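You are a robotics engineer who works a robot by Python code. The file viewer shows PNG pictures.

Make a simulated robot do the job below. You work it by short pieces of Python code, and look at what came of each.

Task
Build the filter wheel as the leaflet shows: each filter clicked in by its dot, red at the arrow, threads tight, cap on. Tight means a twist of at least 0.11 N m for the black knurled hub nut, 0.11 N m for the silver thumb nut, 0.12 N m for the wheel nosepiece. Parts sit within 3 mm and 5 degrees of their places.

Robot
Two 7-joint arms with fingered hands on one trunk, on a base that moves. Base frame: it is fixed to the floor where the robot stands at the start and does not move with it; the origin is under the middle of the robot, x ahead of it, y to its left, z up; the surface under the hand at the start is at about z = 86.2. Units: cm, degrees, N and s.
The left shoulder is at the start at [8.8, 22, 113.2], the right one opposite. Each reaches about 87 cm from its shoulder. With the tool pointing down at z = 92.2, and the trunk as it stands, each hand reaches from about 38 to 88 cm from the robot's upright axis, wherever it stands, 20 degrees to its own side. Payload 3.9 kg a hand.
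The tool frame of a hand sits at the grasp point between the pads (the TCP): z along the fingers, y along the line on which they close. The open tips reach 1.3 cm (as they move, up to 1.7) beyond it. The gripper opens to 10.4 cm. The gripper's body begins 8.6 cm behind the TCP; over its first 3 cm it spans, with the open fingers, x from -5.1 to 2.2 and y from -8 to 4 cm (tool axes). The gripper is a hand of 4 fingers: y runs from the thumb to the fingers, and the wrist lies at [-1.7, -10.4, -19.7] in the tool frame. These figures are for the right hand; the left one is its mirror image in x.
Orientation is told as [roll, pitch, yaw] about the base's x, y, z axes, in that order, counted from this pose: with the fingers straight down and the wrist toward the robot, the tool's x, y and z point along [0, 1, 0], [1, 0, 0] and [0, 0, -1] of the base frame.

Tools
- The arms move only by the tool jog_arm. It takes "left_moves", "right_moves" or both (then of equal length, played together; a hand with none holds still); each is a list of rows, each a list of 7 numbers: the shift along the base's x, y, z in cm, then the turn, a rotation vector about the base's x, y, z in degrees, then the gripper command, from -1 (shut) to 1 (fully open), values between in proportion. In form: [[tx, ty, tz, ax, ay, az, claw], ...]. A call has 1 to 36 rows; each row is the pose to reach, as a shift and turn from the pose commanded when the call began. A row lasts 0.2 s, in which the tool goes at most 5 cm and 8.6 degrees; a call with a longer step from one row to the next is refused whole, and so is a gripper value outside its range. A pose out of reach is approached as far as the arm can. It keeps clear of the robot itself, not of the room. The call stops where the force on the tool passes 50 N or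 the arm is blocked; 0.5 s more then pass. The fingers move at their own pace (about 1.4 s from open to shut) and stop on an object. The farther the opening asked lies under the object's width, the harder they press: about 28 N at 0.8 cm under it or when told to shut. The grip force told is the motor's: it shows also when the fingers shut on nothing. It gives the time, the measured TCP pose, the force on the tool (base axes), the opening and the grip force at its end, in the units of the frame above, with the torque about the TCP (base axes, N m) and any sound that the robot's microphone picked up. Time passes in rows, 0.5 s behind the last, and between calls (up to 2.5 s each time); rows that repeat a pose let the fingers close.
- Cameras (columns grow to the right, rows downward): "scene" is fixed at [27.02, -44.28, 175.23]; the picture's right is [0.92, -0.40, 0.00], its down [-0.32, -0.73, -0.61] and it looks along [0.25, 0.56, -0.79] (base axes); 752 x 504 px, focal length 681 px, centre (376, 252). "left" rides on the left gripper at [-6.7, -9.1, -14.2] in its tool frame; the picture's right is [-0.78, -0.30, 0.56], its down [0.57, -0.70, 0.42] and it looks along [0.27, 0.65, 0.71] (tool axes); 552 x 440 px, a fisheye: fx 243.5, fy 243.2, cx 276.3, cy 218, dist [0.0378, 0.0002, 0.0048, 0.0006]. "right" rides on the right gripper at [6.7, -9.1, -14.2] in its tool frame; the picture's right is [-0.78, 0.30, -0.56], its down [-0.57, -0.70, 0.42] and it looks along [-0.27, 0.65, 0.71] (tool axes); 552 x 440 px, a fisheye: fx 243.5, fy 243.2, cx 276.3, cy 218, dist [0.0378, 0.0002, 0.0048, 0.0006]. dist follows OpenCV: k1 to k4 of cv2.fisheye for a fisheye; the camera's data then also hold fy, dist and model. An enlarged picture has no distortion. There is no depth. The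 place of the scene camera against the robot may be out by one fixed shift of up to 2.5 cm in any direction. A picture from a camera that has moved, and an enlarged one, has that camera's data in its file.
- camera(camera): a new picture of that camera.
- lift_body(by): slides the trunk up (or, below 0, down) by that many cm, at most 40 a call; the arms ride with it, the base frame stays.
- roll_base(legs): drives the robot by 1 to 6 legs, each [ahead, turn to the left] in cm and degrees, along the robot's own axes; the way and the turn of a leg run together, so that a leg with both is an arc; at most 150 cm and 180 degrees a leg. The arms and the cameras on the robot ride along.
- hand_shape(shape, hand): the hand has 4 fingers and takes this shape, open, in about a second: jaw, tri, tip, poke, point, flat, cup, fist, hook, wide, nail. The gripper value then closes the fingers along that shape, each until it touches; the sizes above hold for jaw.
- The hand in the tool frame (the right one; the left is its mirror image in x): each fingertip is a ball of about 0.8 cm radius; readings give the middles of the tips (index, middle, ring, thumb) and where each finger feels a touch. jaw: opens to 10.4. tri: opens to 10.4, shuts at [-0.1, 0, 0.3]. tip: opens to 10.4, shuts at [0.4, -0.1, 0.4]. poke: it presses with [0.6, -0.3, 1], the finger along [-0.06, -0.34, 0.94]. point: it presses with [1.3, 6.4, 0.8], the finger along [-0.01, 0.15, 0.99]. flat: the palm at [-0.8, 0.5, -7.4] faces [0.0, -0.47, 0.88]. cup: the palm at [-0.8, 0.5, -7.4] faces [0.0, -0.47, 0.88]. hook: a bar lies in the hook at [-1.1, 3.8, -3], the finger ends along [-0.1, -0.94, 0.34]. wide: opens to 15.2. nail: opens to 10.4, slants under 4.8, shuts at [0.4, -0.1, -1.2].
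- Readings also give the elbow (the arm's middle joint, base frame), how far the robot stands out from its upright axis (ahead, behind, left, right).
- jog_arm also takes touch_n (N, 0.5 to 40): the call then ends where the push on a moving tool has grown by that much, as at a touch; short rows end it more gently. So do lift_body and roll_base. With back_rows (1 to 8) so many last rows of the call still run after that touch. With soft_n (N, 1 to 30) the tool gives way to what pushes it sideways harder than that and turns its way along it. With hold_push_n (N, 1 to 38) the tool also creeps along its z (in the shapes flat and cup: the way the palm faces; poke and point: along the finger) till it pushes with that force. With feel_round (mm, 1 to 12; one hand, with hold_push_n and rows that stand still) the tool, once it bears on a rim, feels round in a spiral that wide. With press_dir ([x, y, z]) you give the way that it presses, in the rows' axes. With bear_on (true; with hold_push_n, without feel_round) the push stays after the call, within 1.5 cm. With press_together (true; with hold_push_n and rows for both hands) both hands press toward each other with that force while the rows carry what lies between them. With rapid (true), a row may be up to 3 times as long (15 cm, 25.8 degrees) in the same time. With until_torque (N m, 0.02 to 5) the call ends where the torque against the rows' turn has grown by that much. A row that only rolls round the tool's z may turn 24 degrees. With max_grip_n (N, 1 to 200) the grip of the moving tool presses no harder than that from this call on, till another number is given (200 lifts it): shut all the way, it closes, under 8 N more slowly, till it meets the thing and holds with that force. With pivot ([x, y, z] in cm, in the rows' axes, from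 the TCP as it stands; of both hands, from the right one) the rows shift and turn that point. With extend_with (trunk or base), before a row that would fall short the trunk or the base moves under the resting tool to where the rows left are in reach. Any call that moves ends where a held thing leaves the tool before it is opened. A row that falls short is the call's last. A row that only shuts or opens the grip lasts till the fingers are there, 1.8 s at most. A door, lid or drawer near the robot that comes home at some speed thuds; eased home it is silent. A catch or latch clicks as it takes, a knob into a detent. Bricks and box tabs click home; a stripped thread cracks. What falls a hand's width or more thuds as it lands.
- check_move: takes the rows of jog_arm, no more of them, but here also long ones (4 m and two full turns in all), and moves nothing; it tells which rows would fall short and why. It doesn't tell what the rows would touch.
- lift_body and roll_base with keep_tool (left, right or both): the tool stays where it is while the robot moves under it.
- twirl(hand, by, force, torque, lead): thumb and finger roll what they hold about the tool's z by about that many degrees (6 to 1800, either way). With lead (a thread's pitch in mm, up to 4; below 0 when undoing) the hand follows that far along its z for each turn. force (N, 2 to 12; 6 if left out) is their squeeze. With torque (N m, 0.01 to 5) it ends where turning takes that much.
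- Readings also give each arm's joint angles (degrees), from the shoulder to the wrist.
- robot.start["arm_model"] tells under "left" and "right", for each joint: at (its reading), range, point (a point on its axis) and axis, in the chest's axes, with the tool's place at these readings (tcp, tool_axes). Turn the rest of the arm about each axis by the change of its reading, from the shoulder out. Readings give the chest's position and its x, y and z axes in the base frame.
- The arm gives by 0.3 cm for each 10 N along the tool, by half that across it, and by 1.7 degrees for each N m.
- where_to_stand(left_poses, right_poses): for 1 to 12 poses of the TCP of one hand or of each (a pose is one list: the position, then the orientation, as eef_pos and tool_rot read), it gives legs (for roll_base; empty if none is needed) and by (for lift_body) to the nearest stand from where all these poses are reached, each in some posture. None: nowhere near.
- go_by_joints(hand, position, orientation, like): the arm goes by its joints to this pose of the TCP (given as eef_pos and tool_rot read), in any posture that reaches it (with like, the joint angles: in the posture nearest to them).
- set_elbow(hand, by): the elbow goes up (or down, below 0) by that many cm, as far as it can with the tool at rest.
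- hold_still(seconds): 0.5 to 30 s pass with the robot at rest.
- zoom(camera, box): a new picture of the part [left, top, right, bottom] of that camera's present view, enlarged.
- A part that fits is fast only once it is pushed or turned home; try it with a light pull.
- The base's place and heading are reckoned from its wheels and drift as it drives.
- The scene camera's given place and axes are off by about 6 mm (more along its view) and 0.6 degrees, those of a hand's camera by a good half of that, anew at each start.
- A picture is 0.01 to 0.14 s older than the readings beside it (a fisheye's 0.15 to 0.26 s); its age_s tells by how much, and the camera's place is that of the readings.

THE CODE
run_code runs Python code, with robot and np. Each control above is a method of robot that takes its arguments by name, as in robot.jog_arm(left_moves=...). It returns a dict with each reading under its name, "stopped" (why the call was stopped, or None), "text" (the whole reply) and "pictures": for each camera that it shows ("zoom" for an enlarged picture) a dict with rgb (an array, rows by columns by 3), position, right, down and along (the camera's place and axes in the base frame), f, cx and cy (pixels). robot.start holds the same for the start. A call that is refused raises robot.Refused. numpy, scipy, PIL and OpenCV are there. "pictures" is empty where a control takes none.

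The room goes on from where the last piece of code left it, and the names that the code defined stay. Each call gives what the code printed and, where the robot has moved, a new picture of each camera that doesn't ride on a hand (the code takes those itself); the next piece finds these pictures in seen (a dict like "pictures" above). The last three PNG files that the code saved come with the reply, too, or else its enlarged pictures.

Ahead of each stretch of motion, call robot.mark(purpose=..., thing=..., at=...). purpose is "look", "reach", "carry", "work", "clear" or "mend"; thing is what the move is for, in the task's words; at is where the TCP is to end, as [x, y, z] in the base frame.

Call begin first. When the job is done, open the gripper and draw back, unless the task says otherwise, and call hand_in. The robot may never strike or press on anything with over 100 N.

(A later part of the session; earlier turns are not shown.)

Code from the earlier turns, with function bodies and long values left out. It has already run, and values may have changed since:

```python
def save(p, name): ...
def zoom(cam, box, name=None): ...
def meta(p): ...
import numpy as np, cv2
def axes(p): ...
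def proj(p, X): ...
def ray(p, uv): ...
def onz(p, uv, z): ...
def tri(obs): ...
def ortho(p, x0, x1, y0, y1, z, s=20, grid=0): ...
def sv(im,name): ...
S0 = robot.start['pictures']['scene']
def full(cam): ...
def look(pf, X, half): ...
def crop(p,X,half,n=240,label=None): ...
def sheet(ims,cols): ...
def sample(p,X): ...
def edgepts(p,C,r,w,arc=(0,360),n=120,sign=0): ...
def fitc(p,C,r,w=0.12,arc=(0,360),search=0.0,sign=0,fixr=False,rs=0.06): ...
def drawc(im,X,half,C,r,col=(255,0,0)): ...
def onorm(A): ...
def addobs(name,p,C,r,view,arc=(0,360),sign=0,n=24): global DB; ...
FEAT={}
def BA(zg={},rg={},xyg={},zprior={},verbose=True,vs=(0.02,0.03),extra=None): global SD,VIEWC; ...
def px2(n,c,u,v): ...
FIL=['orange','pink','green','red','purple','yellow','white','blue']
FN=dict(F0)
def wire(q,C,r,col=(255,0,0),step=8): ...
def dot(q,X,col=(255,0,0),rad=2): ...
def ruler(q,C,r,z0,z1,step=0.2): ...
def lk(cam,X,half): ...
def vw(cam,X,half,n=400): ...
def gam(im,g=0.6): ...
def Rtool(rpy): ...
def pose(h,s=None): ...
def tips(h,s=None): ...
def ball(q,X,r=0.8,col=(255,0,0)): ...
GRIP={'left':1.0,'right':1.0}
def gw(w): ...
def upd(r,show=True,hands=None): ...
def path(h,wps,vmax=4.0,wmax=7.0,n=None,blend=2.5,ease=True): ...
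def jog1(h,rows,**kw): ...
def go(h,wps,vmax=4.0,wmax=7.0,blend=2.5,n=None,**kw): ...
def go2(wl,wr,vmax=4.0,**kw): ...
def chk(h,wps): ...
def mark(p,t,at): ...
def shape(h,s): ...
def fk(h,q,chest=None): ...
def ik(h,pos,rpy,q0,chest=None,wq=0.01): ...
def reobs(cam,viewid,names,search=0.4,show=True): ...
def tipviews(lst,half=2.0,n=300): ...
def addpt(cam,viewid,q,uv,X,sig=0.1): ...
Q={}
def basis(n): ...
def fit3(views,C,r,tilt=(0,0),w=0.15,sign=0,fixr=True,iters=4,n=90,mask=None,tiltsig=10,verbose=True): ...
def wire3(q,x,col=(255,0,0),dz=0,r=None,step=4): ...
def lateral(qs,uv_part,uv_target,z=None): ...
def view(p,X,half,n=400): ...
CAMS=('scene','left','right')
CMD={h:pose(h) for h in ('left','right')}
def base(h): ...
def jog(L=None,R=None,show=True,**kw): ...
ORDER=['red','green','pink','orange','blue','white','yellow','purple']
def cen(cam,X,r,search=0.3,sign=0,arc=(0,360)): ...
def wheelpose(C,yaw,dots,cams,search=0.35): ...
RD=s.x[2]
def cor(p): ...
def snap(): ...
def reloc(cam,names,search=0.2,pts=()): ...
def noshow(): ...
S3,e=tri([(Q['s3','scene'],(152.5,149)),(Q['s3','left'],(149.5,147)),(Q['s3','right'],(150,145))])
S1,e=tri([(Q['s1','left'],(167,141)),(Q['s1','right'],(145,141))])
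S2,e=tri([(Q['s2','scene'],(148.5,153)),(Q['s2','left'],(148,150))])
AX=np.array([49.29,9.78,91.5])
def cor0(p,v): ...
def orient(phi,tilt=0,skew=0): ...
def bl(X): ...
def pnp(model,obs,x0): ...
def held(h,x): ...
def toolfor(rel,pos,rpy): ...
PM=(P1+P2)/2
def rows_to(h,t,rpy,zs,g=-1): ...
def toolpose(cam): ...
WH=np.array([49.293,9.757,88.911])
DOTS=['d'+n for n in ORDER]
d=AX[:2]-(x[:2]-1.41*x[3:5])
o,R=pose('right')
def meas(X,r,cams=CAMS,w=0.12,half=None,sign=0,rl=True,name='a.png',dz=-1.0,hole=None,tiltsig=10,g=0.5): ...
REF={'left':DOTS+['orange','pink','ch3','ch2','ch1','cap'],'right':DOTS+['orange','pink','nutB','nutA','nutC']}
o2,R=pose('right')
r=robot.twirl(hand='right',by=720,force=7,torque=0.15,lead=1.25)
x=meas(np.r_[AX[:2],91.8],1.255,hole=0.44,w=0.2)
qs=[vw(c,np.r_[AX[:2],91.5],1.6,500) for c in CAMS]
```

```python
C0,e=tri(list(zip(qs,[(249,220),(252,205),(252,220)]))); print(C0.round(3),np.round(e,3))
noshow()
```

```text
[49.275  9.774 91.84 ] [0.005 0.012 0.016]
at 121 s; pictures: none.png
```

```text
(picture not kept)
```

```python
import time
def twirl(h,by,torque,lead,force=7):
    t0=time.time(); r=robot.twirl(hand=h,by=by,force=force,torque=torque,lead=lead); upd(r,hands=[h]); CMD[h]=pose(h); GRIP[h]=gw(r[h+'_gripper_width']); print('wall',round(time.time()-t0)); return r
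mark('work','black knurled hub nut',pose('right')[0]-[0,0,0.24])
r=twirl('right',900,0.15,1.25)
if not r['stopped'] and len([l for l in r['text'].split('\n') if 'torque' in l or 'slip' in l])<=2 and r['fingers rolled']>400:
    print('again'); r=twirl('right',540,0.15,1.25)
snap(); reloc('left',REF['left'],search=0.35); reloc('right',REF['right'],search=0.35)
qs=[vw(c,np.r_[AX[:2],91.2],1.9,500) for c in CAMS]
for q in qs: q['rgb']=gam(q['rgb'],0.45)
ruler(qs[1],AX,1.255,90,92.2,0.1); ruler(qs[2],AX,1.255,90,92.2,0.1)
sv(sheet([q['rgb'] for q in qs],3),'a.png')
```

```text
t=189.4 stopped: the grip shut on nothing ['fingers rolled: 557.0', 'strokes: 7', 'stopped: the grip shut on nothing']
  right [50.11, 8.06, 91.24] [1.2, 0.2, 171.6] F [9.5, -2.8, -2.0] T [-0.01, 0.03, -0.03] w 0.04 gf 28.5
     right_mean force: [4.0, -6.34, -0.12]
     right_fingertips: [[0.6, -1.52, -0.56], [-1.15, -0.19, -5.76], [-2.99, -0.35, -6.37], [-0.35, -0.14, -0.18]]
     right_joint angles: [78.6, 11.4, -53.4, 63.7, 106.2, -112.4, -98.4]
wall 48
reloc left [ 0.062  0.046  0.025 -0.097  0.086  0.07 ] rms 0.028 ['dred', 'dgreen', 'dblue', 'dwhite', 'dyellow', 'dpurple', 'orange', 'pink', 'ch3', 'ch2']
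reloc right [ 0.107  0.053  0.072 -0.026  0.159 -0.068] rms 0.032 ['dred', 'dgreen', 'dpink', 'dorange', 'dblue', 'nutB']
at 189 s; pictures: scene, a.png
```

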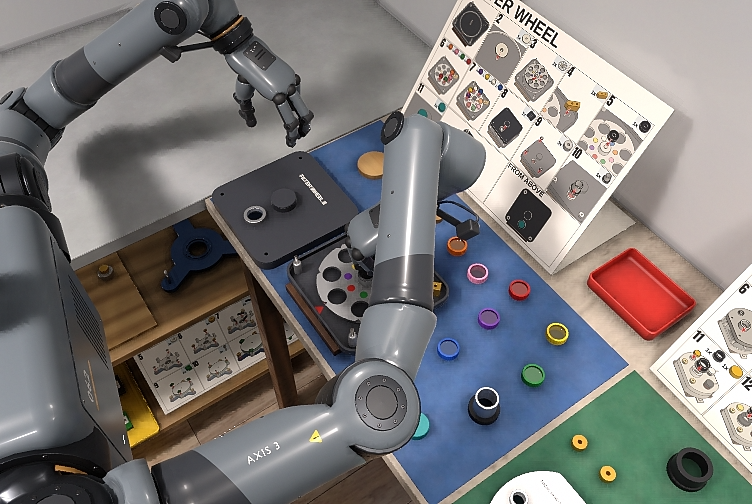

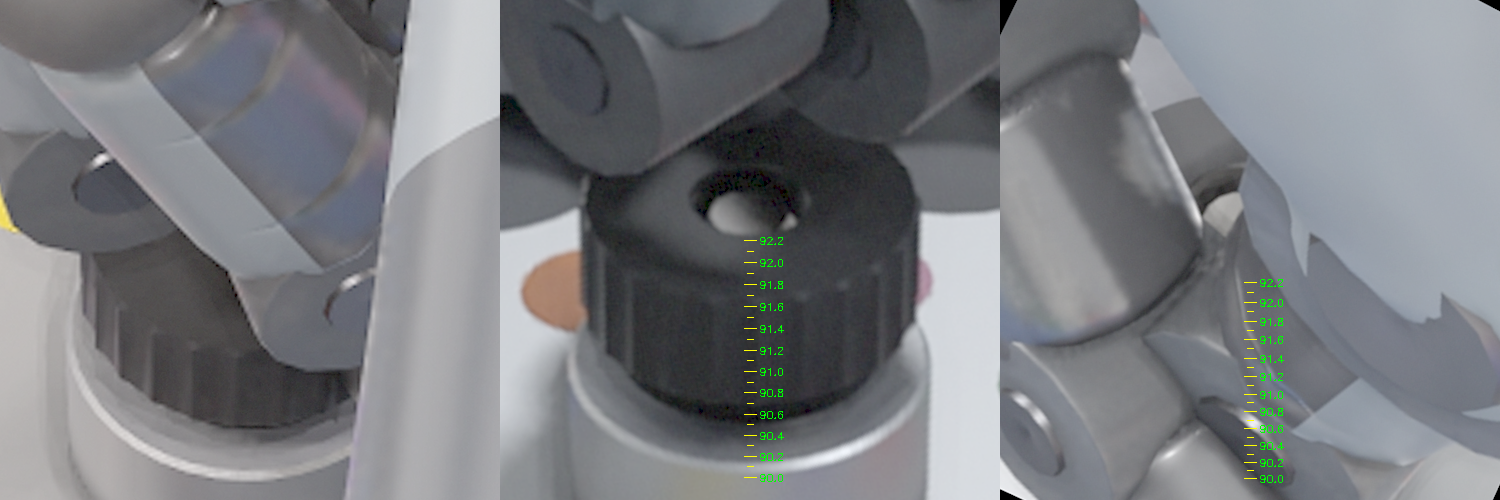

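```python
print(r['text'])
S=FN['scene']
a=ortho(S,30,85,-25,48,88.9,11); b=ortho(cor(dict(S0,cam='scene')),30,85,-25,48,88.9,11)
sv(sheet([a,b],2),'a.png')
reloc('left',['orange','pink','ch3','ch2','ch1','cap','nose','nutC','red','purple'],search=0.35)
x1=wheelpose(WH,190.3,ORDER,['scene','left'])
ims=[]
for n,X,h in [('s3',S3,0.8),('s1',S1,0.8),('s2',S2,0.8)]:
    for c in CAMS[:2]:
        q=vw(c,X,h,300); dot(q,X); ims.append(gam(q['rgb'],0.8))
ims.append(gam(vw('left',PM,3,300)['rgb'],0.7)); ims.append(gam(vw('left',AX,5,300)['rgb'],0.7))
sv(sheet(ims,4),'b.png')
```

```text
time_s: 189.4
left_eef_pos: [44.06, 35.03, 100.01]
left_tool_rot: [-0.3, 0.3, -50.0]
left_ft_force: [0.5, -0.4, -0.3]
left_mean force: [0.05, -0.12, -0.15]
left_torque: [0.01, -0.03, -0.01]
left_gripper_width: 6.22
left_gripper_force: 0.0
left_shape: tri
left_fingertips: [[-0.99, 3.9, 0.44], [1.03, 3.9, 0.35], [2.99, -0.76, -5.31], [-0.02, -3.98, 0.32]]
left_joint angles: [-2.1, 65.1, 29.1, 126.7, 97.2, -91.0, -18.3]
left_elbow: [9.17, 49.35, 101.49]
right_eef_pos: [50.11, 8.06, 91.24]
right_tool_rot: [1.2, 0.2, 171.6]
right_ft_force: [9.5, -2.8, -2.0]
right_mean force: [4.0, -6.34, -0.12]
right_torque: [-0.01, 0.03, -0.03]
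right_gripper_width: 0.04
right_gripper_force: 28.5
right_shape: tip
right_fingertips: [[0.6, -1.52, -0.56], [-1.15, -0.19, -5.76], [-2.99, -0.35, -6.37], [-0.35, -0.14, -0.18]]
right_joint angles: [78.6, 11.4, -53.4, 63.7, 106.2, -112.4, -98.4]
right_elbow: [37.26, -17.75, 108.54]
trunk travel left (down, up): [-57.6, 36.4]
robot x, y, heading: [-0.19, -0.14, 0.1]
stands out: [66.1, 23.5, 56.6, 28.8]
chest position: [0.17, -0.02, 112.25]
chest axes: [[1.0, 0.0004, -0.0015], [-0.0004, 1.0, 0.0002], [0.0015, -0.0002, 1.0]]
fingers rolled: 557.0
strokes: 7
stopped: the grip shut on nothing
reloc left [ 0.078  0.106  0.039 -0.021  0.097 -0.004] rms 0.004 ['orange', 'pink', 'ch3', 'ch2', 'cap', 'red']
wheel [ 49.28    9.789  88.914   0.08   -0.036 191.924] rms 0.002 [('red', 's'), ('red', 'l'), ('green', 's'), ('green', 'l'), ('orange', 'l'), ('blue', 'l'), ('white', 'l'), ('yellow', 'l'), ('purple', 's'), ('purple', 'l')]
at 189 s; pictures: a.png, b.png
```

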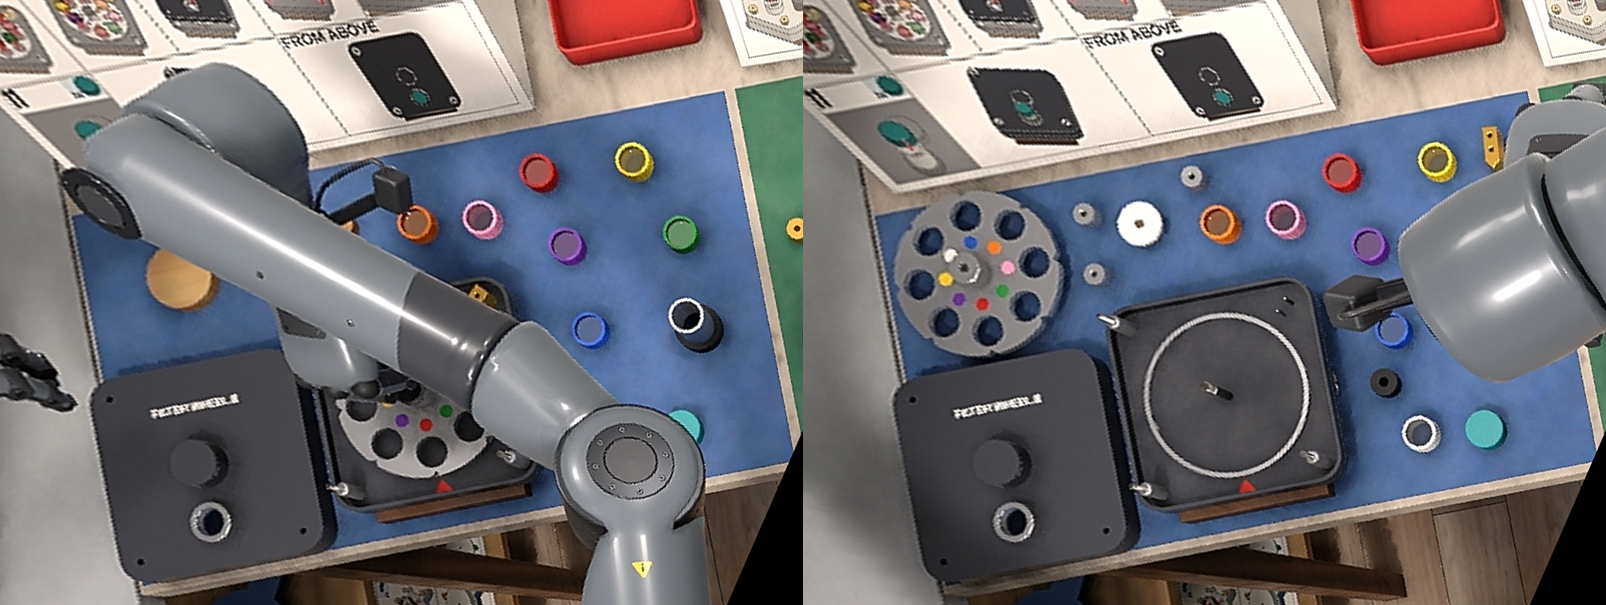

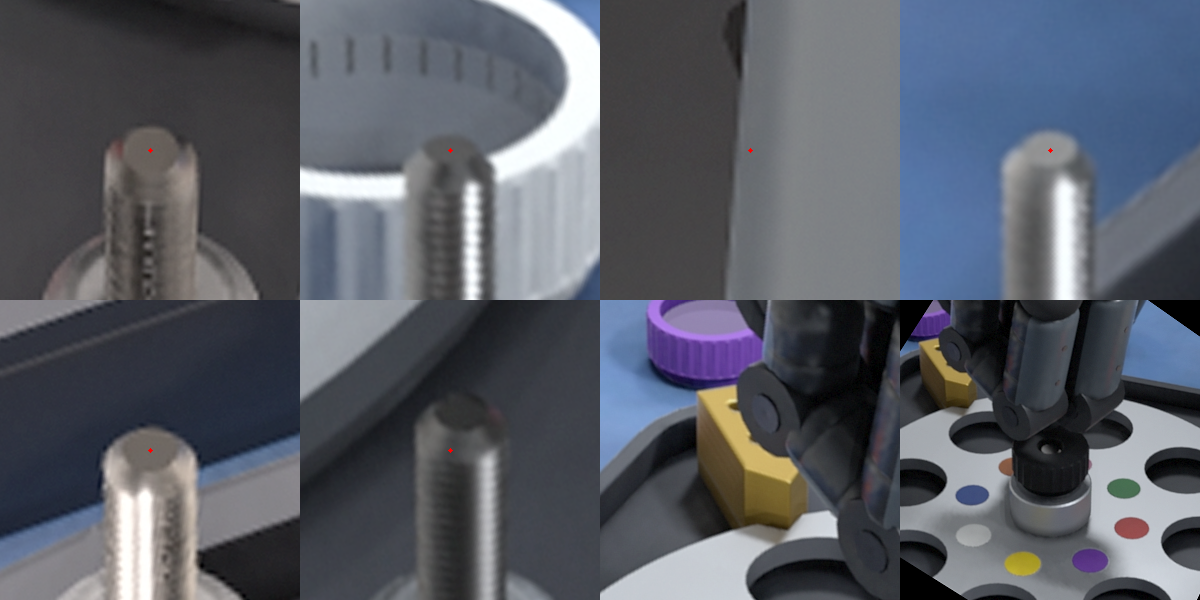

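```python
S2=onz(Q['s2','scene'],np.array([148.5,153.]),92.03); print(S2)
o,R=pose('right')
mark('mend','black knurled hub nut',[49.3,9.8,94])
jog(R=[[0,0,0,0,0,0,gw(4.5)]])
go('right',[(o+[-0.3,0.6,2.0],None),([49.3,9.7,94.2],[0,0,160],gw(5))],vmax=2.5,blend=0.8)
shape('right','tri')
snap(); reloc('left',['orange','pink','ch3','ch2','ch1','cap','nose','nutC','red','purple'],search=0.35)
x1=wheelpose(WH,191.9,ORDER,['scene','left'])
qs=[vw(c,np.r_[AX[:2],90.9],1.9,500) for c in CAMS]
for q in qs: q['rgb']=gam(q['rgb'],0.45)
ruler(qs[1],AX,1.255,90,92.2,0.1)
sv(sheet([q['rgb'] for q in qs],3),'a.png')
q=vw('left',FEAT['purple'][:3]-[0,0,0.7],2,500); ruler(q,FEAT['purple'],1.4,85.8,87.5,0.1); sv(gam(q['rgb'],0.5),'b.png')
```

```text
[40.38100104 15.80658706 92.03      ]
t=191.7 stopped: None ["right joints allow a turn about the tool's z of: [260.0, -80.0]"]
  right [50.21, 7.84, 91.16] [1.2, 0.4, 171.3] F [0.1, 0.3, 0.2] T [0.01, 0.04, 0.0] w 4.46 gf 0.0
     right_mean force: [0.96, -0.65, -0.22]
     right_fingertips: [[0.91, 2.91, 0.42], [-1.14, -0.33, -4.61], [-3.01, -0.65, -5.4], [0.06, -3.07, 0.25]]
     right_joint angles: [78.7, 11.4, -53.4, 63.2, 106.1, -112.5, -98.6]
     off command [ 0.1  -0.22 -0.08]
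t=193.2 stopped: None ["right joints allow a turn about the tool's z of: [240.0, -90.0]"]
  right [48.98, 9.91, 94.37] [-0.2, 0.1, 160.5] F [0.4, -0.4, -0.1] T [0.02, 0.03, 0.04] w 4.93 gf 0.0
     right_fingertips: [[1.03, 3.16, 0.4], [-1.14, -0.33, -4.61], [-3.01, -0.65, -5.4], [0.0, -3.3, 0.31]]
     right_joint angles: [83.4, 17.6, -58.7, 69.6, 116.8, -101.4, -87.6]
     off command [-0.32  0.21  0.17]
t=194.1 stopped: None []
  right [48.93, 9.88, 94.32] [-0.2, 0.1, 160.5] F [-0.5, 0.4, 0.2] T [-0.02, 0.02, 0.03] w 10.18 gf 0.0
     right_fingertips: [[1.21, 5.67, 0.32], [-1.2, 5.51, 0.55], [-3.01, -0.65, -5.4], [-0.01, -5.93, 0.1]]
     right_joint angles: [83.3, 17.6, -58.7, 69.7, 116.8, -101.4, -87.5]
reloc left [ 0.056  0.198 -0.121 -0.036  0.015  0.039] rms 0.003 ['orange', 'pink', 'ch3', 'ch2']
wheel [ 49.282   9.797  88.904   0.067  -0.044 191.997] rms 0.004 [('red', 's'), ('red', 'l'), ('green', 's'), ('green', 'l'), ('orange', 'l'), ('blue', 'l'), ('white', 's'), ('white', 'l'), ('yellow', 's'), ('yellow', 'l'), ('purple', 's'), ('purple', 'l')]
at 194 s; pictures: scene, a.png, b.png
```

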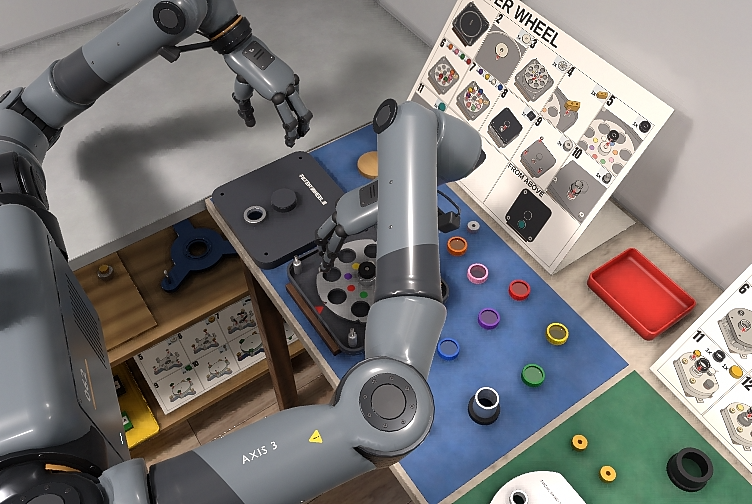

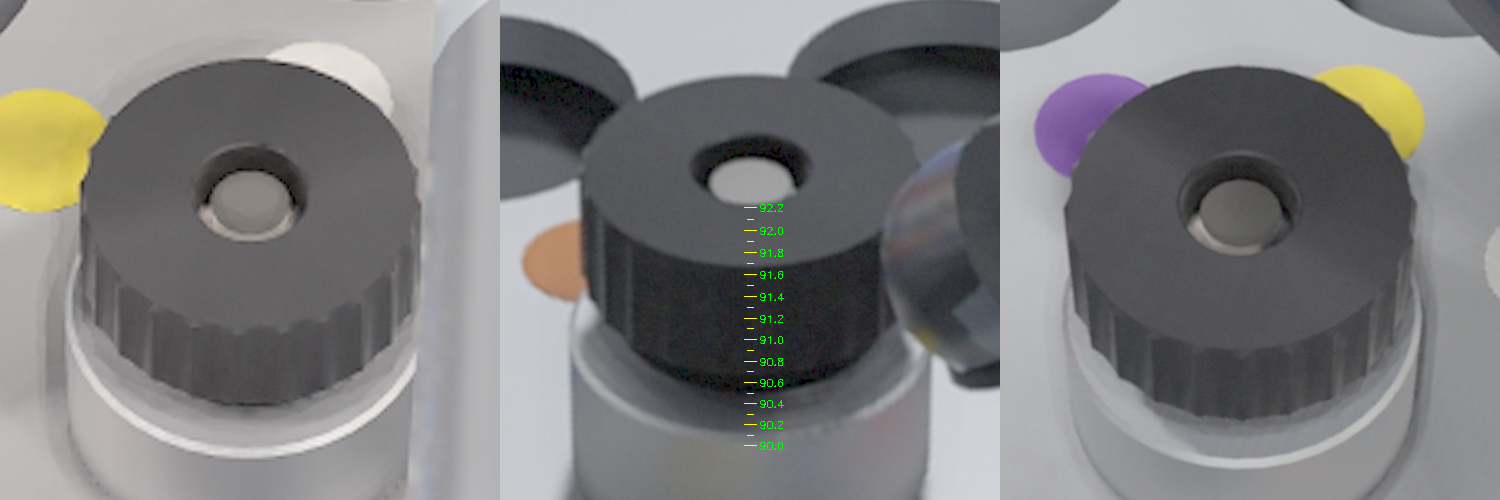

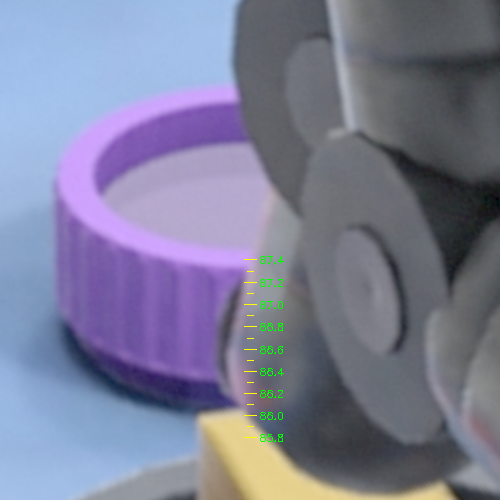

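```python
CMD['right']=pose('right')
rpy=[0,0,150]; R=Rtool(rpy); t=np.r_[AX[:2],91.15]-R@np.array([-0.08,-0.1,0.36]); print(t)
mark('mend','black knurled hub nut',t)
go('right',[(t+[0,0,1.8],rpy,gw(4.2)),(t,rpy,gw(3.4))],vmax=1.2,blend=0.3)
o,R=pose('right'); d=t-o; d=np.where(np.abs(d)>0.12,d*0.7,0); print(d)
jog(R=[np.r_[d,0,0,0,gw(3.0)],np.r_[d,0,0,0,-1],np.r_[d,0,0,0,-1],np.r_[d,0,0,0,-1]],max_grip_n=18)
snap(); sv(sheet([gam(vw(c,np.r_[AX[:2],90.9],3,400)['rgb'],0.5) for c in CAMS],3),'a.png')
```

```text
[49.16339746  9.76071797 91.51      ]
t=195.6 stopped: None ["right joints allow a turn about the tool's z of: [230.0, -100.0]"]
  right [49.16, 9.79, 91.63] [-0.1, 0.1, 150.0] F [-0.2, 0.4, -0.3] T [-0.02, -0.01, -0.03] w 3.92 gf 0.1
     right_fingertips: [[0.9, 2.47, 0.44], [-1.1, 2.53, 0.45], [-3.01, -0.65, -5.4], [-0.01, -3.12, 0.3]]
     right_joint angles: [79.1, 20.5, -59.5, 74.4, 114.2, -93.7, -79.8]
     off command [-0.    0.03  0.12]
[0. 0. 0.]
t=197.5 stopped: None ["right joints allow a turn about the tool's z of: [230.0, -100.0]"]
  right [49.14, 9.82, 91.64] [-0.1, 0.1, 150.0] F [-0.6, 1.8, -0.3] T [-0.02, 0.08, -0.04] w 1.78 gf 12.4
     right_mean force: [-0.44, 0.26, 0.13]
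     right_fingertips: [[0.83, 1.52, 0.36], [-1.14, 1.05, 0.3], [-3.0, -0.73, -5.72], [0.05, -2.07, 0.2]]
     right_touch: [[0.68, 0.99, 0.4], [-0.69, 0.66, 0.3], -, [0.0, -1.57, 0.16]]
     right_joint angles: [79.1, 20.5, -59.5, 74.3, 114.2, -93.8, -79.8]
     off command [-0.02  0.06  0.13]
at 197 s; pictures: scene, a.png
```

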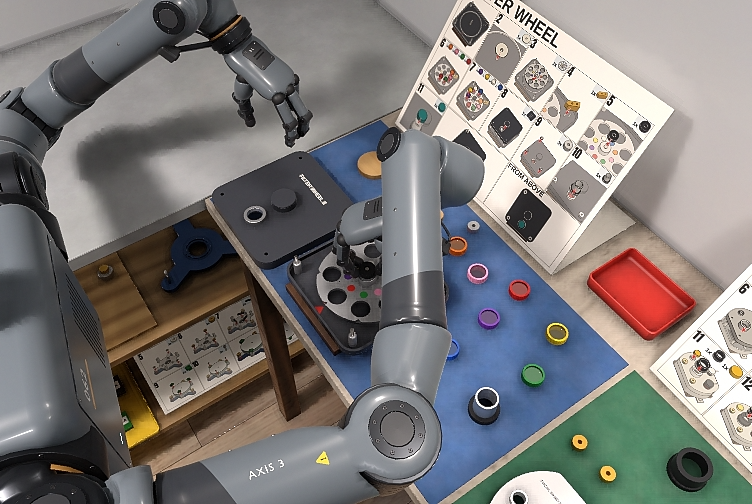

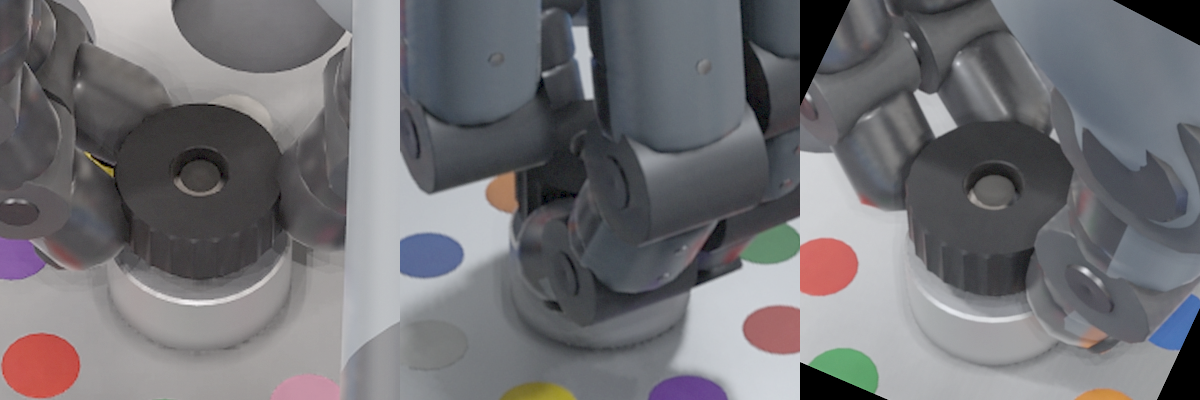

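```python
o,R=pose('right'); piv=R@np.array([0.08,-0.22,0.36])
mark('work','black knurled hub nut',o)
rows=[[0,0,-0.125*a/360,0,0,-a,-1] for a in np.arange(1,37)*3.0]
r=jog(R=rows,pivot=piv.round(3).tolist(),until_torque=0.14)
snap(); sv(sheet([gam(vw(c,np.r_[AX[:2],90.9],3,400)['rgb'],0.5) for c in CAMS],3),'a.png')
```

```text
t=200.3 stopped: stopped in row 8 (right hand): the torque grew by the amount asked; the commanded pose is now the measured one ["right joints allow a turn about the tool's z of: [210.0, -120.0]", 'stopped in row 8 (right hand): the torque grew by the amount asked; the commanded pose is now the measured one']
  right [49.12, 9.83, 91.55] [0.2, 0.0, 130.2] F [0.8, -0.3, 1.2] T [0.03, 0.02, 0.15] w 1.57 gf 18.3
     right_fingertips: [[0.9, 1.34, 0.37], [-1.14, 1.05, 0.3], [-3.06, -0.52, -6.37], [-0.12, -2.05, 0.11]]
     right_touch: [[0.6, 1.07, 0.42], [-0.78, 0.64, 0.32], -, [-0.01, -1.51, 0.16]]
     right_joint angles: [76.4, 27.9, -60.3, 85.1, 111.9, -80.8, -61.2]
at 200 s; pictures: scene, a.png
```

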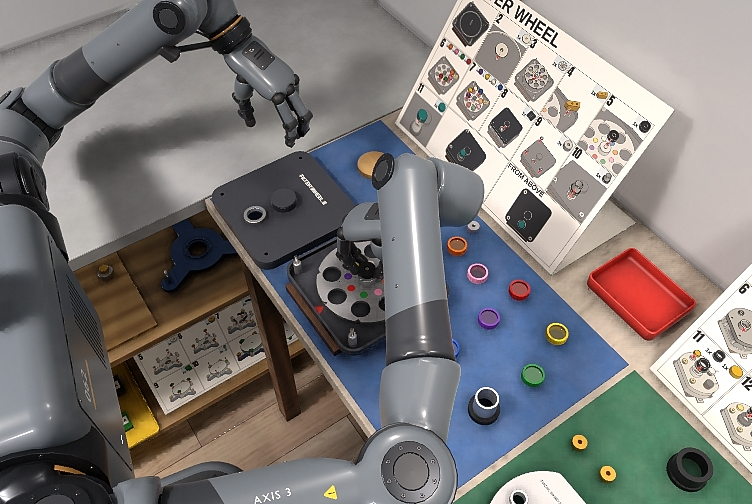

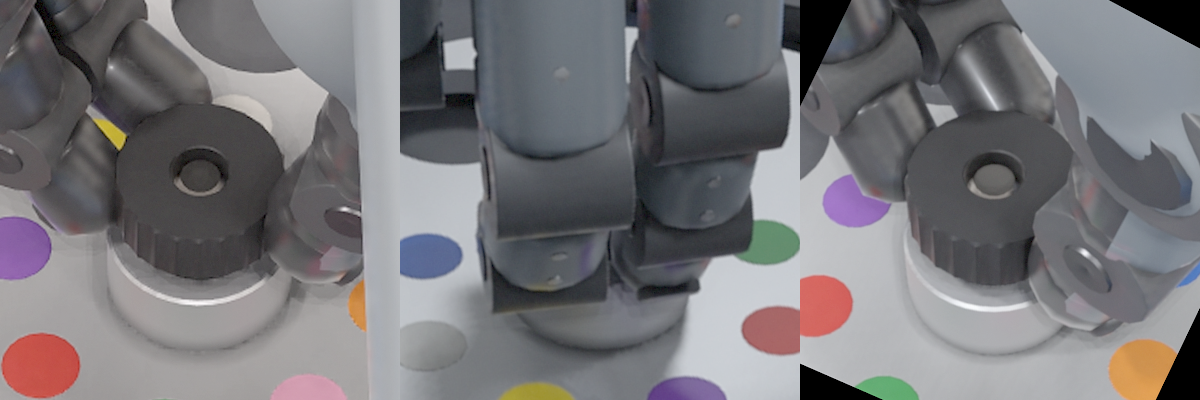

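```python
o,R=pose('right'); piv=R@np.array([0.08,-0.22,0.36])
r=jog(R=[[0,0,0,0,0,-a,-1] for a in (1.5,3,4)],pivot=piv.round(3).tolist(),until_torque=0.05)
```

```text
t=201.1 stopped: None ["right joints allow a turn about the tool's z of: [210.0, -120.0]"]
  right [49.17, 9.85, 91.56] [0.3, 0.0, 126.2] F [0.8, 0.1, 0.3] T [-0.01, 0.0, 0.14] w 1.56 gf 18.1
     right_fingertips: [[0.78, 1.56, 0.4], [-1.14, 1.05, 0.3], [-3.06, -0.52, -6.37], [-0.12, -2.05, 0.11]]
     right_touch: [[0.72, 0.99, 0.38], [-0.7, 0.71, 0.26], -, [0.04, -1.48, 0.2]]
     right_joint angles: [75.9, 29.1, -60.5, 87.1, 110.8, -78.3, -57.1]
at 201 s; pictures: scene
```

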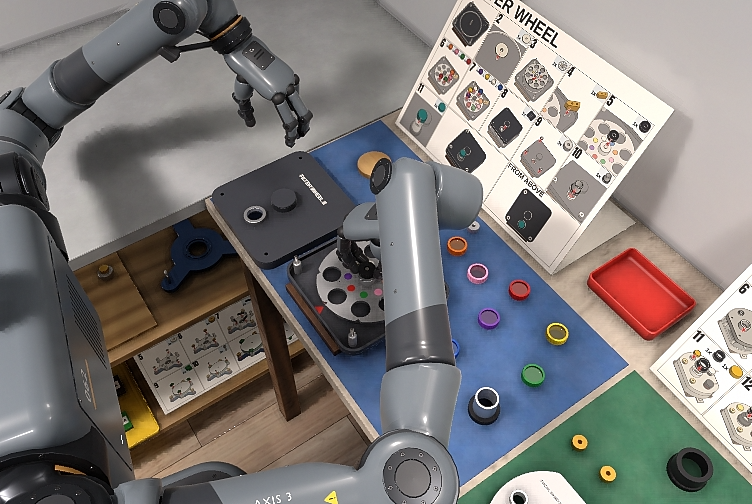

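```python
def strip(cam,C,r,z0,z1,n=720):
    p=lk(cam,np.r_[C[:2],(z0+z1)/2],r+0.8); h=np.degrees(np.arctan2(*(p['position'][:2]-np.array(C[:2]))[::-1]))
    a=np.radians(np.round(h)+np.linspace(-60,60,n)); zz=np.linspace(z1,z0,50)
    X=np.stack([C[0]+r*np.cos(a)[None]+0*zz[:,None],C[1]+r*np.sin(a)[None]+0*zz[:,None],zz[:,None]+0*a[None]],-1)
    return sample(p,X).clip(0,255).astype(np.uint8)
snap(); s0=strip('scene',AX,1.26,90.7,91.6)
o,R=pose('right'); piv=R@np.array([0.08,-0.22,0.36])
r=jog(R=[[0,0,0,0,0,-a,-1] for a in (1.5,3,4.5,6)],pivot=piv.round(3).tolist(),until_torque=0.05)
snap(); s1=strip('scene',AX,1.26,90.7,91.6)
sv(gam(np.concatenate([s0,s1]),0.5),'a.png')
```

```text
t=202.2 stopped: None ["right joints allow a turn about the tool's z of: [200.0, -130.0]"]
  right [49.16, 9.82, 91.55] [0.4, -0.1, 120.2] F [1.5, 1.7, 1.4] T [0.04, -0.01, 0.14] w 1.56 gf 18.1
     right_fingertips: [[0.77, 1.36, 0.39], [-1.12, 1.08, 0.4], [-3.06, -0.52, -6.37], [0.02, -2.09, 0.21]]
     right_touch: [[0.7, 1.04, 0.37], [-0.77, 0.7, 0.46], -, [0.1, -1.54, 0.21]]
     right_joint angles: [75.0, 31.3, -60.8, 90.6, 108.8, -74.5, -50.7]
at 202 s; pictures: scene, a.png
```

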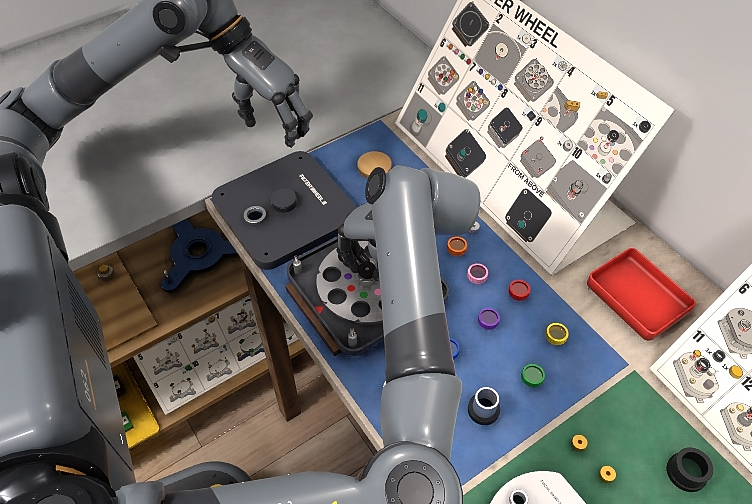

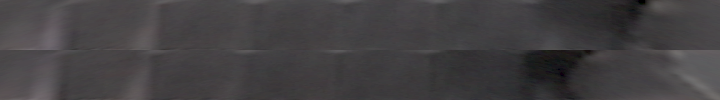

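```python
o,R=pose('right'); piv=R@np.array([0.08,-0.22,0.36])
r=jog(R=[[0,0,0,0,0,-a,-1] for a in (0,0,1.5,3,4.5,6,7.5)],pivot=piv.round(3).tolist(),until_torque=0.05,max_grip_n=27)
snap(); s2=strip('scene',AX,1.26,90.7,91.6)
sv(gam(np.concatenate([s0,s1,s2]),0.5),'a.png')
```

```text
t=204.5 stopped: None ["right joints allow a turn about the tool's z of: [190.0, -140.0]"]
  right [49.3, 9.98, 91.6] [0.4, 0.0, 112.9] F [1.2, -0.5, 0.4] T [0.03, 0.01, 0.2] w 1.33 gf 26.6
     right_fingertips: [[0.77, 1.36, 0.39], [-1.11, 1.05, 0.4], [-3.06, -0.52, -6.37], [-0.09, -2.03, 0.24]]
     right_touch: [[0.57, 0.94, 0.42], [-0.74, 0.73, 0.31], -, [-0.05, -1.47, 0.2]]
     right_joint angles: [74.3, 33.7, -61.5, 94.8, 105.5, -69.9, -42.4]
at 205 s; pictures: scene, a.png
```

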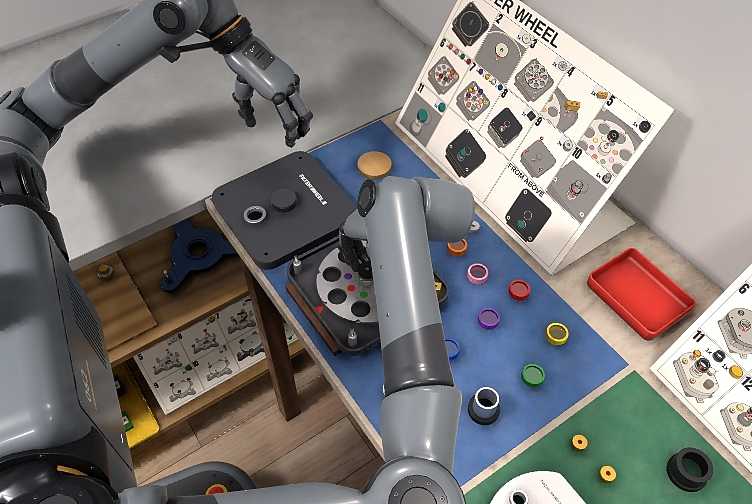

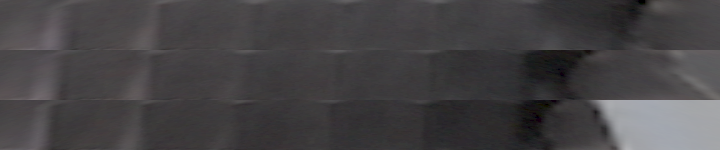

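```python
def fingerballs(w):
    yf=w/2+0.35; yt=-(w/2+0.85); B=[]
    for x,y,s,r in ((0.88,yf,1,0.68),(-1.1,yf,1,0.68),(0,yt,-1,0.8)):
        B+=[(x,y,0.36,r),(x,y+s*0.55,0.85,0.5),(x,y+s*0.75,-0.75,0.85),(x,y+s*1.1,-1.8,0.8),(x,y+s*1.35,-2.8,0.95)]
    return np.array(B)
def clear(tcp,yaw,w,obs,hand='right'):
    B=fingerballs(w).copy()
    if hand=='left': B[:,0]*=-1
    P=tcp+B[:,:3]@Rtool([0,0,yaw]).T; best=(9,None)
    for n,(x,y,zt,r) in obs.items():
        dr=np.hypot(P[:,0]-x,P[:,1]-y)-r; dz=P[:,2]-zt
        d=np.where(dz>0,np.hypot(np.maximum(dr,0),dz),dr)-B[:,3]
        if d.min()<best[0]: best=(round(float(d.min()),2),n)
    return best
WY=192.0; RH=5.6
def hole(n): a=np.radians(WY+45*ORDER.index(n)); return np.r_[WH[:2]+RH*np.array([np.cos(a),np.sin(a)]),88.91]
u=np.array([np.cos(np.radians(-34.3)),np.sin(np.radians(-34.3))])
OB={'hub':(*AX[:2],90.2,1.42),'nut':(*AX[:2],91.66,1.3),'b1':(*(AX[:2]+7.75*u),89.97,0.42),'b2':(*(AX[:2]+8.3*u),89.97,0.68),'b3':(*(AX[:2]+9.2*u),89.97,0.7),'b4':(*(AX[:2]+10.3*u),89.97,0.8)}
for k,S_ in enumerate((S1,S2,S3)): OB['post%d'%k]=(*S_[:2],90.4,0.6); OB['stud%d'%k]=(*S_[:2],92.05,0.27)
obs=dict(OB)
for n in FIL:
    Hn=hole(n); out=[]
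    for yaw in range(-20,125,10):
        tcp=np.r_[Hn[:2],89.96+0.15]-Rtool([0,0,yaw])@np.array([-0.05,-0.15,0])
        out.append((yaw,clear(tcp,yaw,4.1,obs)[0]))
    print(n,Hn.round(1),out); obs[n]=(*Hn[:2],89.97,1.56)
```

```text
orange [54.   6.7 88.9] [(-20, -1.08), (-10, -1.15), (0, -0.68), (10, -0.21), (20, 0.25), (30, 0.69), (40, 1.12), (50, 1.54), (60, 1.92), (70, 1.76), (80, 1.42), (90, 1.01), (100, 0.58), (110, 0.13), (120, -0.33)]
pink [50.5  4.3 88.9] [(-20, 0.32), (-10, -0.1), (0, -0.5), (10, -0.89), (20, -1.0), (30, -0.75), (40, -0.73), (50, -1.03), (60, -0.95), (70, -0.57), (80, -0.18), (90, -0.18), (100, 0.04), (110, -0.12), (120, -0.21)]
green [46.2  5.1 88.9] [(-20, -0.91), (-10, -0.53), (0, -0.91), (10, -1.04), (20, -0.79), (30, -0.37), (40, -0.18), (50, -0.12), (60, 0.04), (70, -0.21), (80, -0.15), (90, 0.2), (100, 0.73), (110, 1.26), (120, 0.95)]
red [43.8  8.6 88.9] [(-20, -0.57), (-10, -0.18), (0, -0.2), (10, 0.01), (20, -0.13), (30, -0.23), (40, -0.02), (50, 0.43), (60, 0.98), (70, 1.19), (80, 0.71), (90, 0.24), (100, -0.2), (110, -0.65), (120, -1.01)]
purple [44.6 12.8 88.9] [(-20, -0.24), (-10, -0.18), (0, 0.17), (10, 0.7), (20, 1.24), (30, 0.95), (40, 0.47), (50, 0.01), (60, -0.4), (70, -0.86), (80, -1.07), (90, -0.89), (100, -0.44), (110, -0.03), (120, 0.42)]
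yellow [48.1 15.2 88.9] [(-20, 1.19), (-10, 0.71), (0, 0.24), (10, -0.2), (20, -0.65), (30, -1.01), (40, -1.03), (50, -0.69), (60, -0.24), (70, 0.19), (80, 0.44), (90, -0.05), (100, -0.29), (110, -0.22), (120, 0.15)]
white [52.3 14.5 88.9] [(-20, -0.86), (-10, -1.07), (0, -0.89), (10, -0.44), (20, -0.03), (30, 0.42), (40, 0.17), (50, -0.21), (60, -0.29), (70, -0.06), (80, 0.43), (90, 0.76), (100, 1.02), (110, 0.55), (120, 0.1)]
blue [54.8 10.9 88.9] [(-20, 0.19), (-10, 0.44), (0, -0.04), (10, -0.28), (20, -0.2), (30, 0.18), (40, 0.47), (50, 0.01), (60, -0.4), (70, -0.86), (80, -1.07), (90, -0.89), (100, -0.89), (110, -1.0), (120, -0.75)]
at 205 s; pictures: none, as the robot has not moved
```

```python
OFFF=np.array([-0.03,-0.15,0.0])
def path2(h,wps,vmax=3.6,wmax=7.5,blend=1.6,rest=1):
    rows=path(h,wps,vmax,wmax,blend=blend)
    return np.r_[rows,np.repeat(rows[-1:],rest,0)] if rest else rows
def reach_filter(n,yaw,first,h='right',w=4.3,zc=87.42):
    F=FEAT[n]; rpy=[0,0,yaw]; t=np.r_[F[:2],zc]-Rtool(rpy)@OFFF
    mark('reach',n+' filter',t)
    jog1(h,path2(h,first+[(t+[0,0,5.0],rpy,gw(w)),(t,rpy,gw(w))],rest=0))
    return t
o,R=pose('right')
mark('clear','black knurled hub nut',o+[0,0,3])
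jog(R=[[0,0,0,0,0,0,gw(4.0)]],show=False)
t=reach_filter('orange',60,[(o+[0,0,2.8],None,gw(4.2)),([57,10.2,95],[0,0,85])])
snap(); reloc('left',['pink','ch3','ch2','ch1','cap','nose','red','purple','white'],search=0.35)
x1=wheelpose(WH,192,ORDER,['scene','left'])
ims=[]
for c in CAMS:
    q=vw(c,FEAT['orange'][:3]-[0,0,.5],3.8,400); q['rgb']=gam(q['rgb'],0.7)
    for tt in tips('right')[[0,1,3]]: ball(q,tt,0.65)
    wire(q,FEAT['orange'][:3],1.54,(0,255,0)); ims.append(q['rgb'])
sv(sheet(ims,3),'a.png'); print(tips('right').round(2))
```

```text
t=208.7 stopped: None ["right joints allow a turn about the tool's z of: [110.0, -30.0]"]
  right [65.46, 11.44, 87.45] [-0.2, 0.2, 59.5] F [0.6, -0.6, 0.3] T [0.0, -0.02, 0.01] w 4.34 gf 0.0
     right_fingertips: [[0.87, 2.92, 0.41], [-1.09, 2.9, 0.4], [-3.03, -0.69, -5.48], [-0.02, -3.04, 0.18]]
     right_touch: [[1.44, 2.95, 1.38], -, -, -]
     right_joint angles: [78.3, 24.5, -72.5, 72.3, 79.6, -49.3, 3.5]
     off command [-0.14  0.04  0.03]
reloc left [ 0.036  0.199 -0.078 -0.05   0.066  0.01 ] rms 0.002 ['ch3', 'ch2', 'white']
wheel [ 49.281   9.795  88.895   0.076   0.027 191.9  ] rms 0.002 [('red', 's'), ('red', 'l'), ('green', 's'), ('green', 'l'), ('pink', 's'), ('orange', 's'), ('blue', 's'), ('blue', 'l'), ('white', 's'), ('white', 'l'), ('yellow', 's'), ('yellow', 'l'), ('purple', 's'), ('purple', 'l')]
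[[66.19 14.4  87.03]
 [67.87 13.38 87.04]
 [67.71  9.33 92.94]
 [63.93  8.81 87.28]]
at 209 s; pictures: scene, a.png
```

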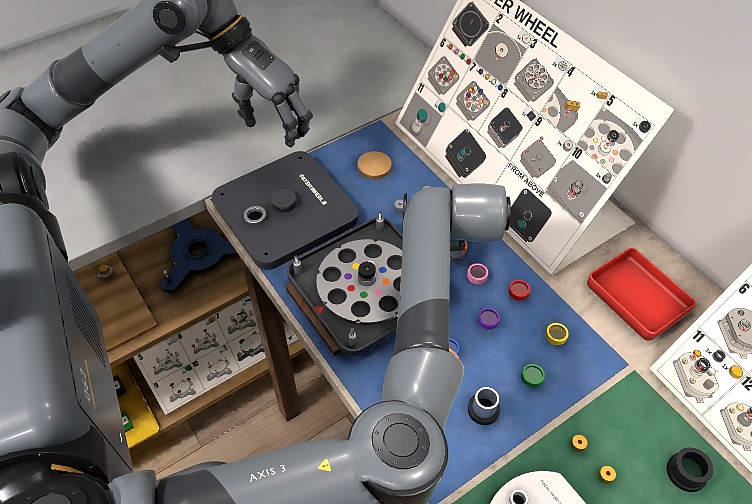

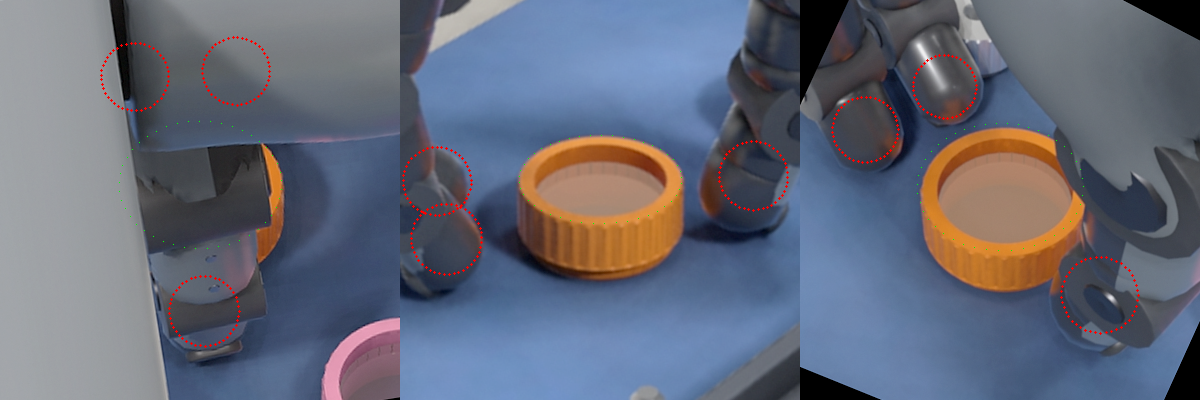

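```python
WH=np.array([49.281,9.795,88.90]); WY=191.9
for k,n in enumerate(ORDER):
    a=np.radians(WY+45*k); FEAT['d'+n]=np.r_[WH+RD*np.array([np.cos(a),np.sin(a),0]),0.594]
ims=[]
for n in ['red','green','pink','white','yellow','purple']:
    for c in ('scene','left'):
        X=hole(n); X[2]=88.9; p=lk(c,X,2.2); C,rr,e=fitc(p,X,1.41,search=0.12,rs=0.04)
        v=C[:2]-WH[:2]; print(n,c,C.round(2),round(rr,3),round(e,4),'R',np.hypot(*v).round(3),'ang',(np.degrees(np.arctan2(v[1],v[0]))-45*ORDER.index(n))%360)
        ims.append(drawc(gam(crop(p,X,2,200,n),0.7),X,2,C,rr))
sv(sheet(ims,6),'a.png')
q=vw('left',hole('white'),2,500); sv(gam(q['rgb'],0.6),'b.png')
```

```text
red scene [43.99  8.67 88.9 ] 1.441 0.0022 R 5.411 ang 191.95093058601552
red left [43.99  8.69 88.9 ] 1.435 0.0033 R 5.408 ang 191.79935920271663
green scene [46.33  5.26 88.9 ] 1.442 0.0017 R 5.415 ang 191.96618177903036
green left [46.32  5.28 88.9 ] 1.434 0.0032 R 5.399 ang 191.76743714546507
pink scene [50.39  4.5  88.9 ] 1.441 0.002 R 5.415 ang 191.83448025297827
pink left [50.38  4.52 88.9 ] 1.429 0.0044 R 5.387 ang 191.75791820950593
white scene [52.23 14.32 88.9 ] 1.441 0.0023 R 5.399 ang 191.84647810131088
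white left [52.22 14.34 88.9 ] 1.433 0.0031 R 5.413 ang 192.07670751863864
yellow scene [48.17 15.08 88.9 ] 1.441 0.0021 R 5.4 ang 191.92079538790628
yellow left [48.16 15.1  88.9 ] 1.435 0.0025 R 5.417 ang 191.91791326483818
purple scene [44.75 12.74 88.9 ] 1.441 0.002 R 5.404 ang 191.96312116523345
purple left [44.75 12.76 88.9 ] 1.435 0.0027 R 5.414 ang 191.83933222185746
at 209 s; pictures: a.png, b.png
```

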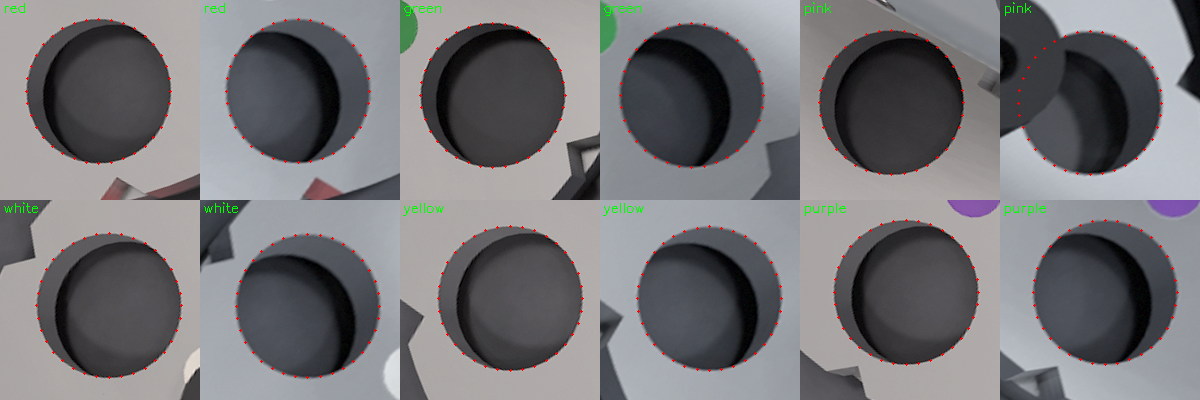

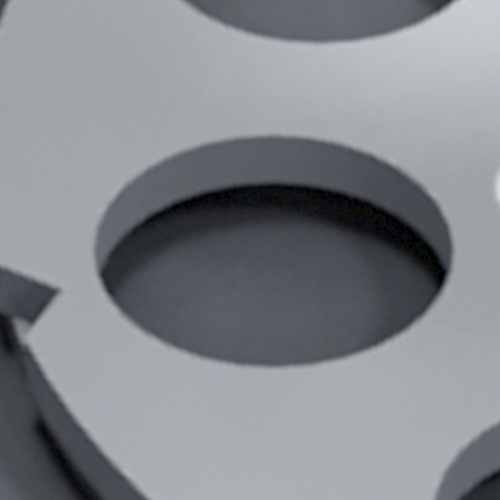

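```python
RH=5.407
def hole(n): a=np.radians(WY+45*ORDER.index(n)); return np.r_[WH[:2]+RH*np.array([np.cos(a),np.sin(a)]),88.90]
def grab(h='right',dz=0.0,f=8,rows=3):
    return jog1(h,[[0,0,dz,0,0,0,-1]]*rows,max_grip_n=f)
def carry_filter(n,yaw,h='right',zt=93.3,via=None):
    o,R=pose(h); rpy=[0,0,yaw]; Hn=hole(n); t=np.r_[Hn[:2],88.9+0.4+1.41+0.17]-Rtool(rpy)@OFFF
    mark('carry',n+' filter',t-[0,0,0.75])
    dxy=t[:2]-o[:2]; L=np.linalg.norm(dxy); e=dxy/L
    wps=[(o+[0,0,2.5],),(np.r_[o[:2]+e*min(2.5,L/3),zt],)]+(via or [])+[(np.r_[t[:2]-e*0.8,zt],rpy),(t+[0,0,1.0],rpy),(t,rpy)]
    jog1(h,path2(h,wps,vmax=3.4,blend=1.2,rest=1))
def meas_filter(n,h='right',dz=0.0):
    o,R=pose(h); X=o+R@OFFF-[0,0,0.15+dz]
    return meas(X,1.545,w=0.28,hole=1.27,dz=-1.05,half=2.7,g=0.7)
REF={'left':DOTS+['pink','ch3','ch2','ch1','cap','nutB'],'right':DOTS+['pink','nutB','nutA','nutC','ch3']}
grab(dz=0.15)
carry_filter('orange',60)
x=meas_filter('orange'); print(hole('orange'))
```

```text
t=209.8 stopped: None ["right joints allow a turn about the tool's z of: [110.0, -30.0]"]
  right [65.61, 11.37, 87.58] [-0.2, 0.0, 59.6] F [0.5, 0.5, 0.1] T [0.0, -0.03, 0.0] w 2.72 gf 3.3
     right_mean force: [-0.36, -0.05, -0.36]
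     right_fingertips: [[0.96, 1.94, 0.42], [-1.06, 1.89, 0.39], [-3.03, -0.69, -5.48], [-0.03, -2.36, 0.35]]
     right_touch: [[0.49, 1.45, 0.45], [-0.85, 1.28, 0.42], -, [-0.2, -1.71, 0.31]]
     right_joint angles: [78.4, 24.6, -72.3, 72.3, 79.8, -49.6, 3.3]
     off command [ 0.01 -0.03  0.01]
t=211.9 stopped: None ["right joints allow a turn about the tool's z of: [150.0, -170.0]"]
  right [53.79, 6.86, 90.79] [0.1, 0.0, 59.8] F [-0.1, 0.8, -0.6] T [0.0, 0.04, 0.0] w 2.51 gf 7.8
     right_fingertips: [[0.78, 1.89, 0.41], [-1.06, 1.89, 0.39], [-3.0, -0.47, -6.44], [-0.11, -2.17, 0.2]]
     right_touch: [[0.52, 1.44, 0.4], [-0.8, 1.43, 0.39], -, [-0.18, -1.56, 0.17]]
     right_joint angles: [74.8, 46.4, -73.4, 111.3, 69.2, -51.7, 25.1]
     off command [-0.06 -0.15 -0.08]
reloc left [ 0.041  0.242 -0.069 -0.027  0.029  0.022] rms 0.003 ['dred', 'dgreen', 'dblue', 'dwhite', 'dyellow', 'dpurple', 'pink', 'ch3', 'ch2']
reloc right [ 0.241 -0.026  0.175  0.014  0.026 -0.02 ] rms 0.001 ['dred', 'dgreen', 'dpink', 'dorange', 'dblue', 'dyellow', 'dpurple', 'nutB', 'nutA', 'ch3']
C [53.849  6.584 90.541] tilt deg [-1.4 -7.9] r 1.545 inliers [(36, 90), (24, 59), (10, 34)]
[53.8105451  6.8422267 88.9      ]
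at 212 s; pictures: scene, a.png
```

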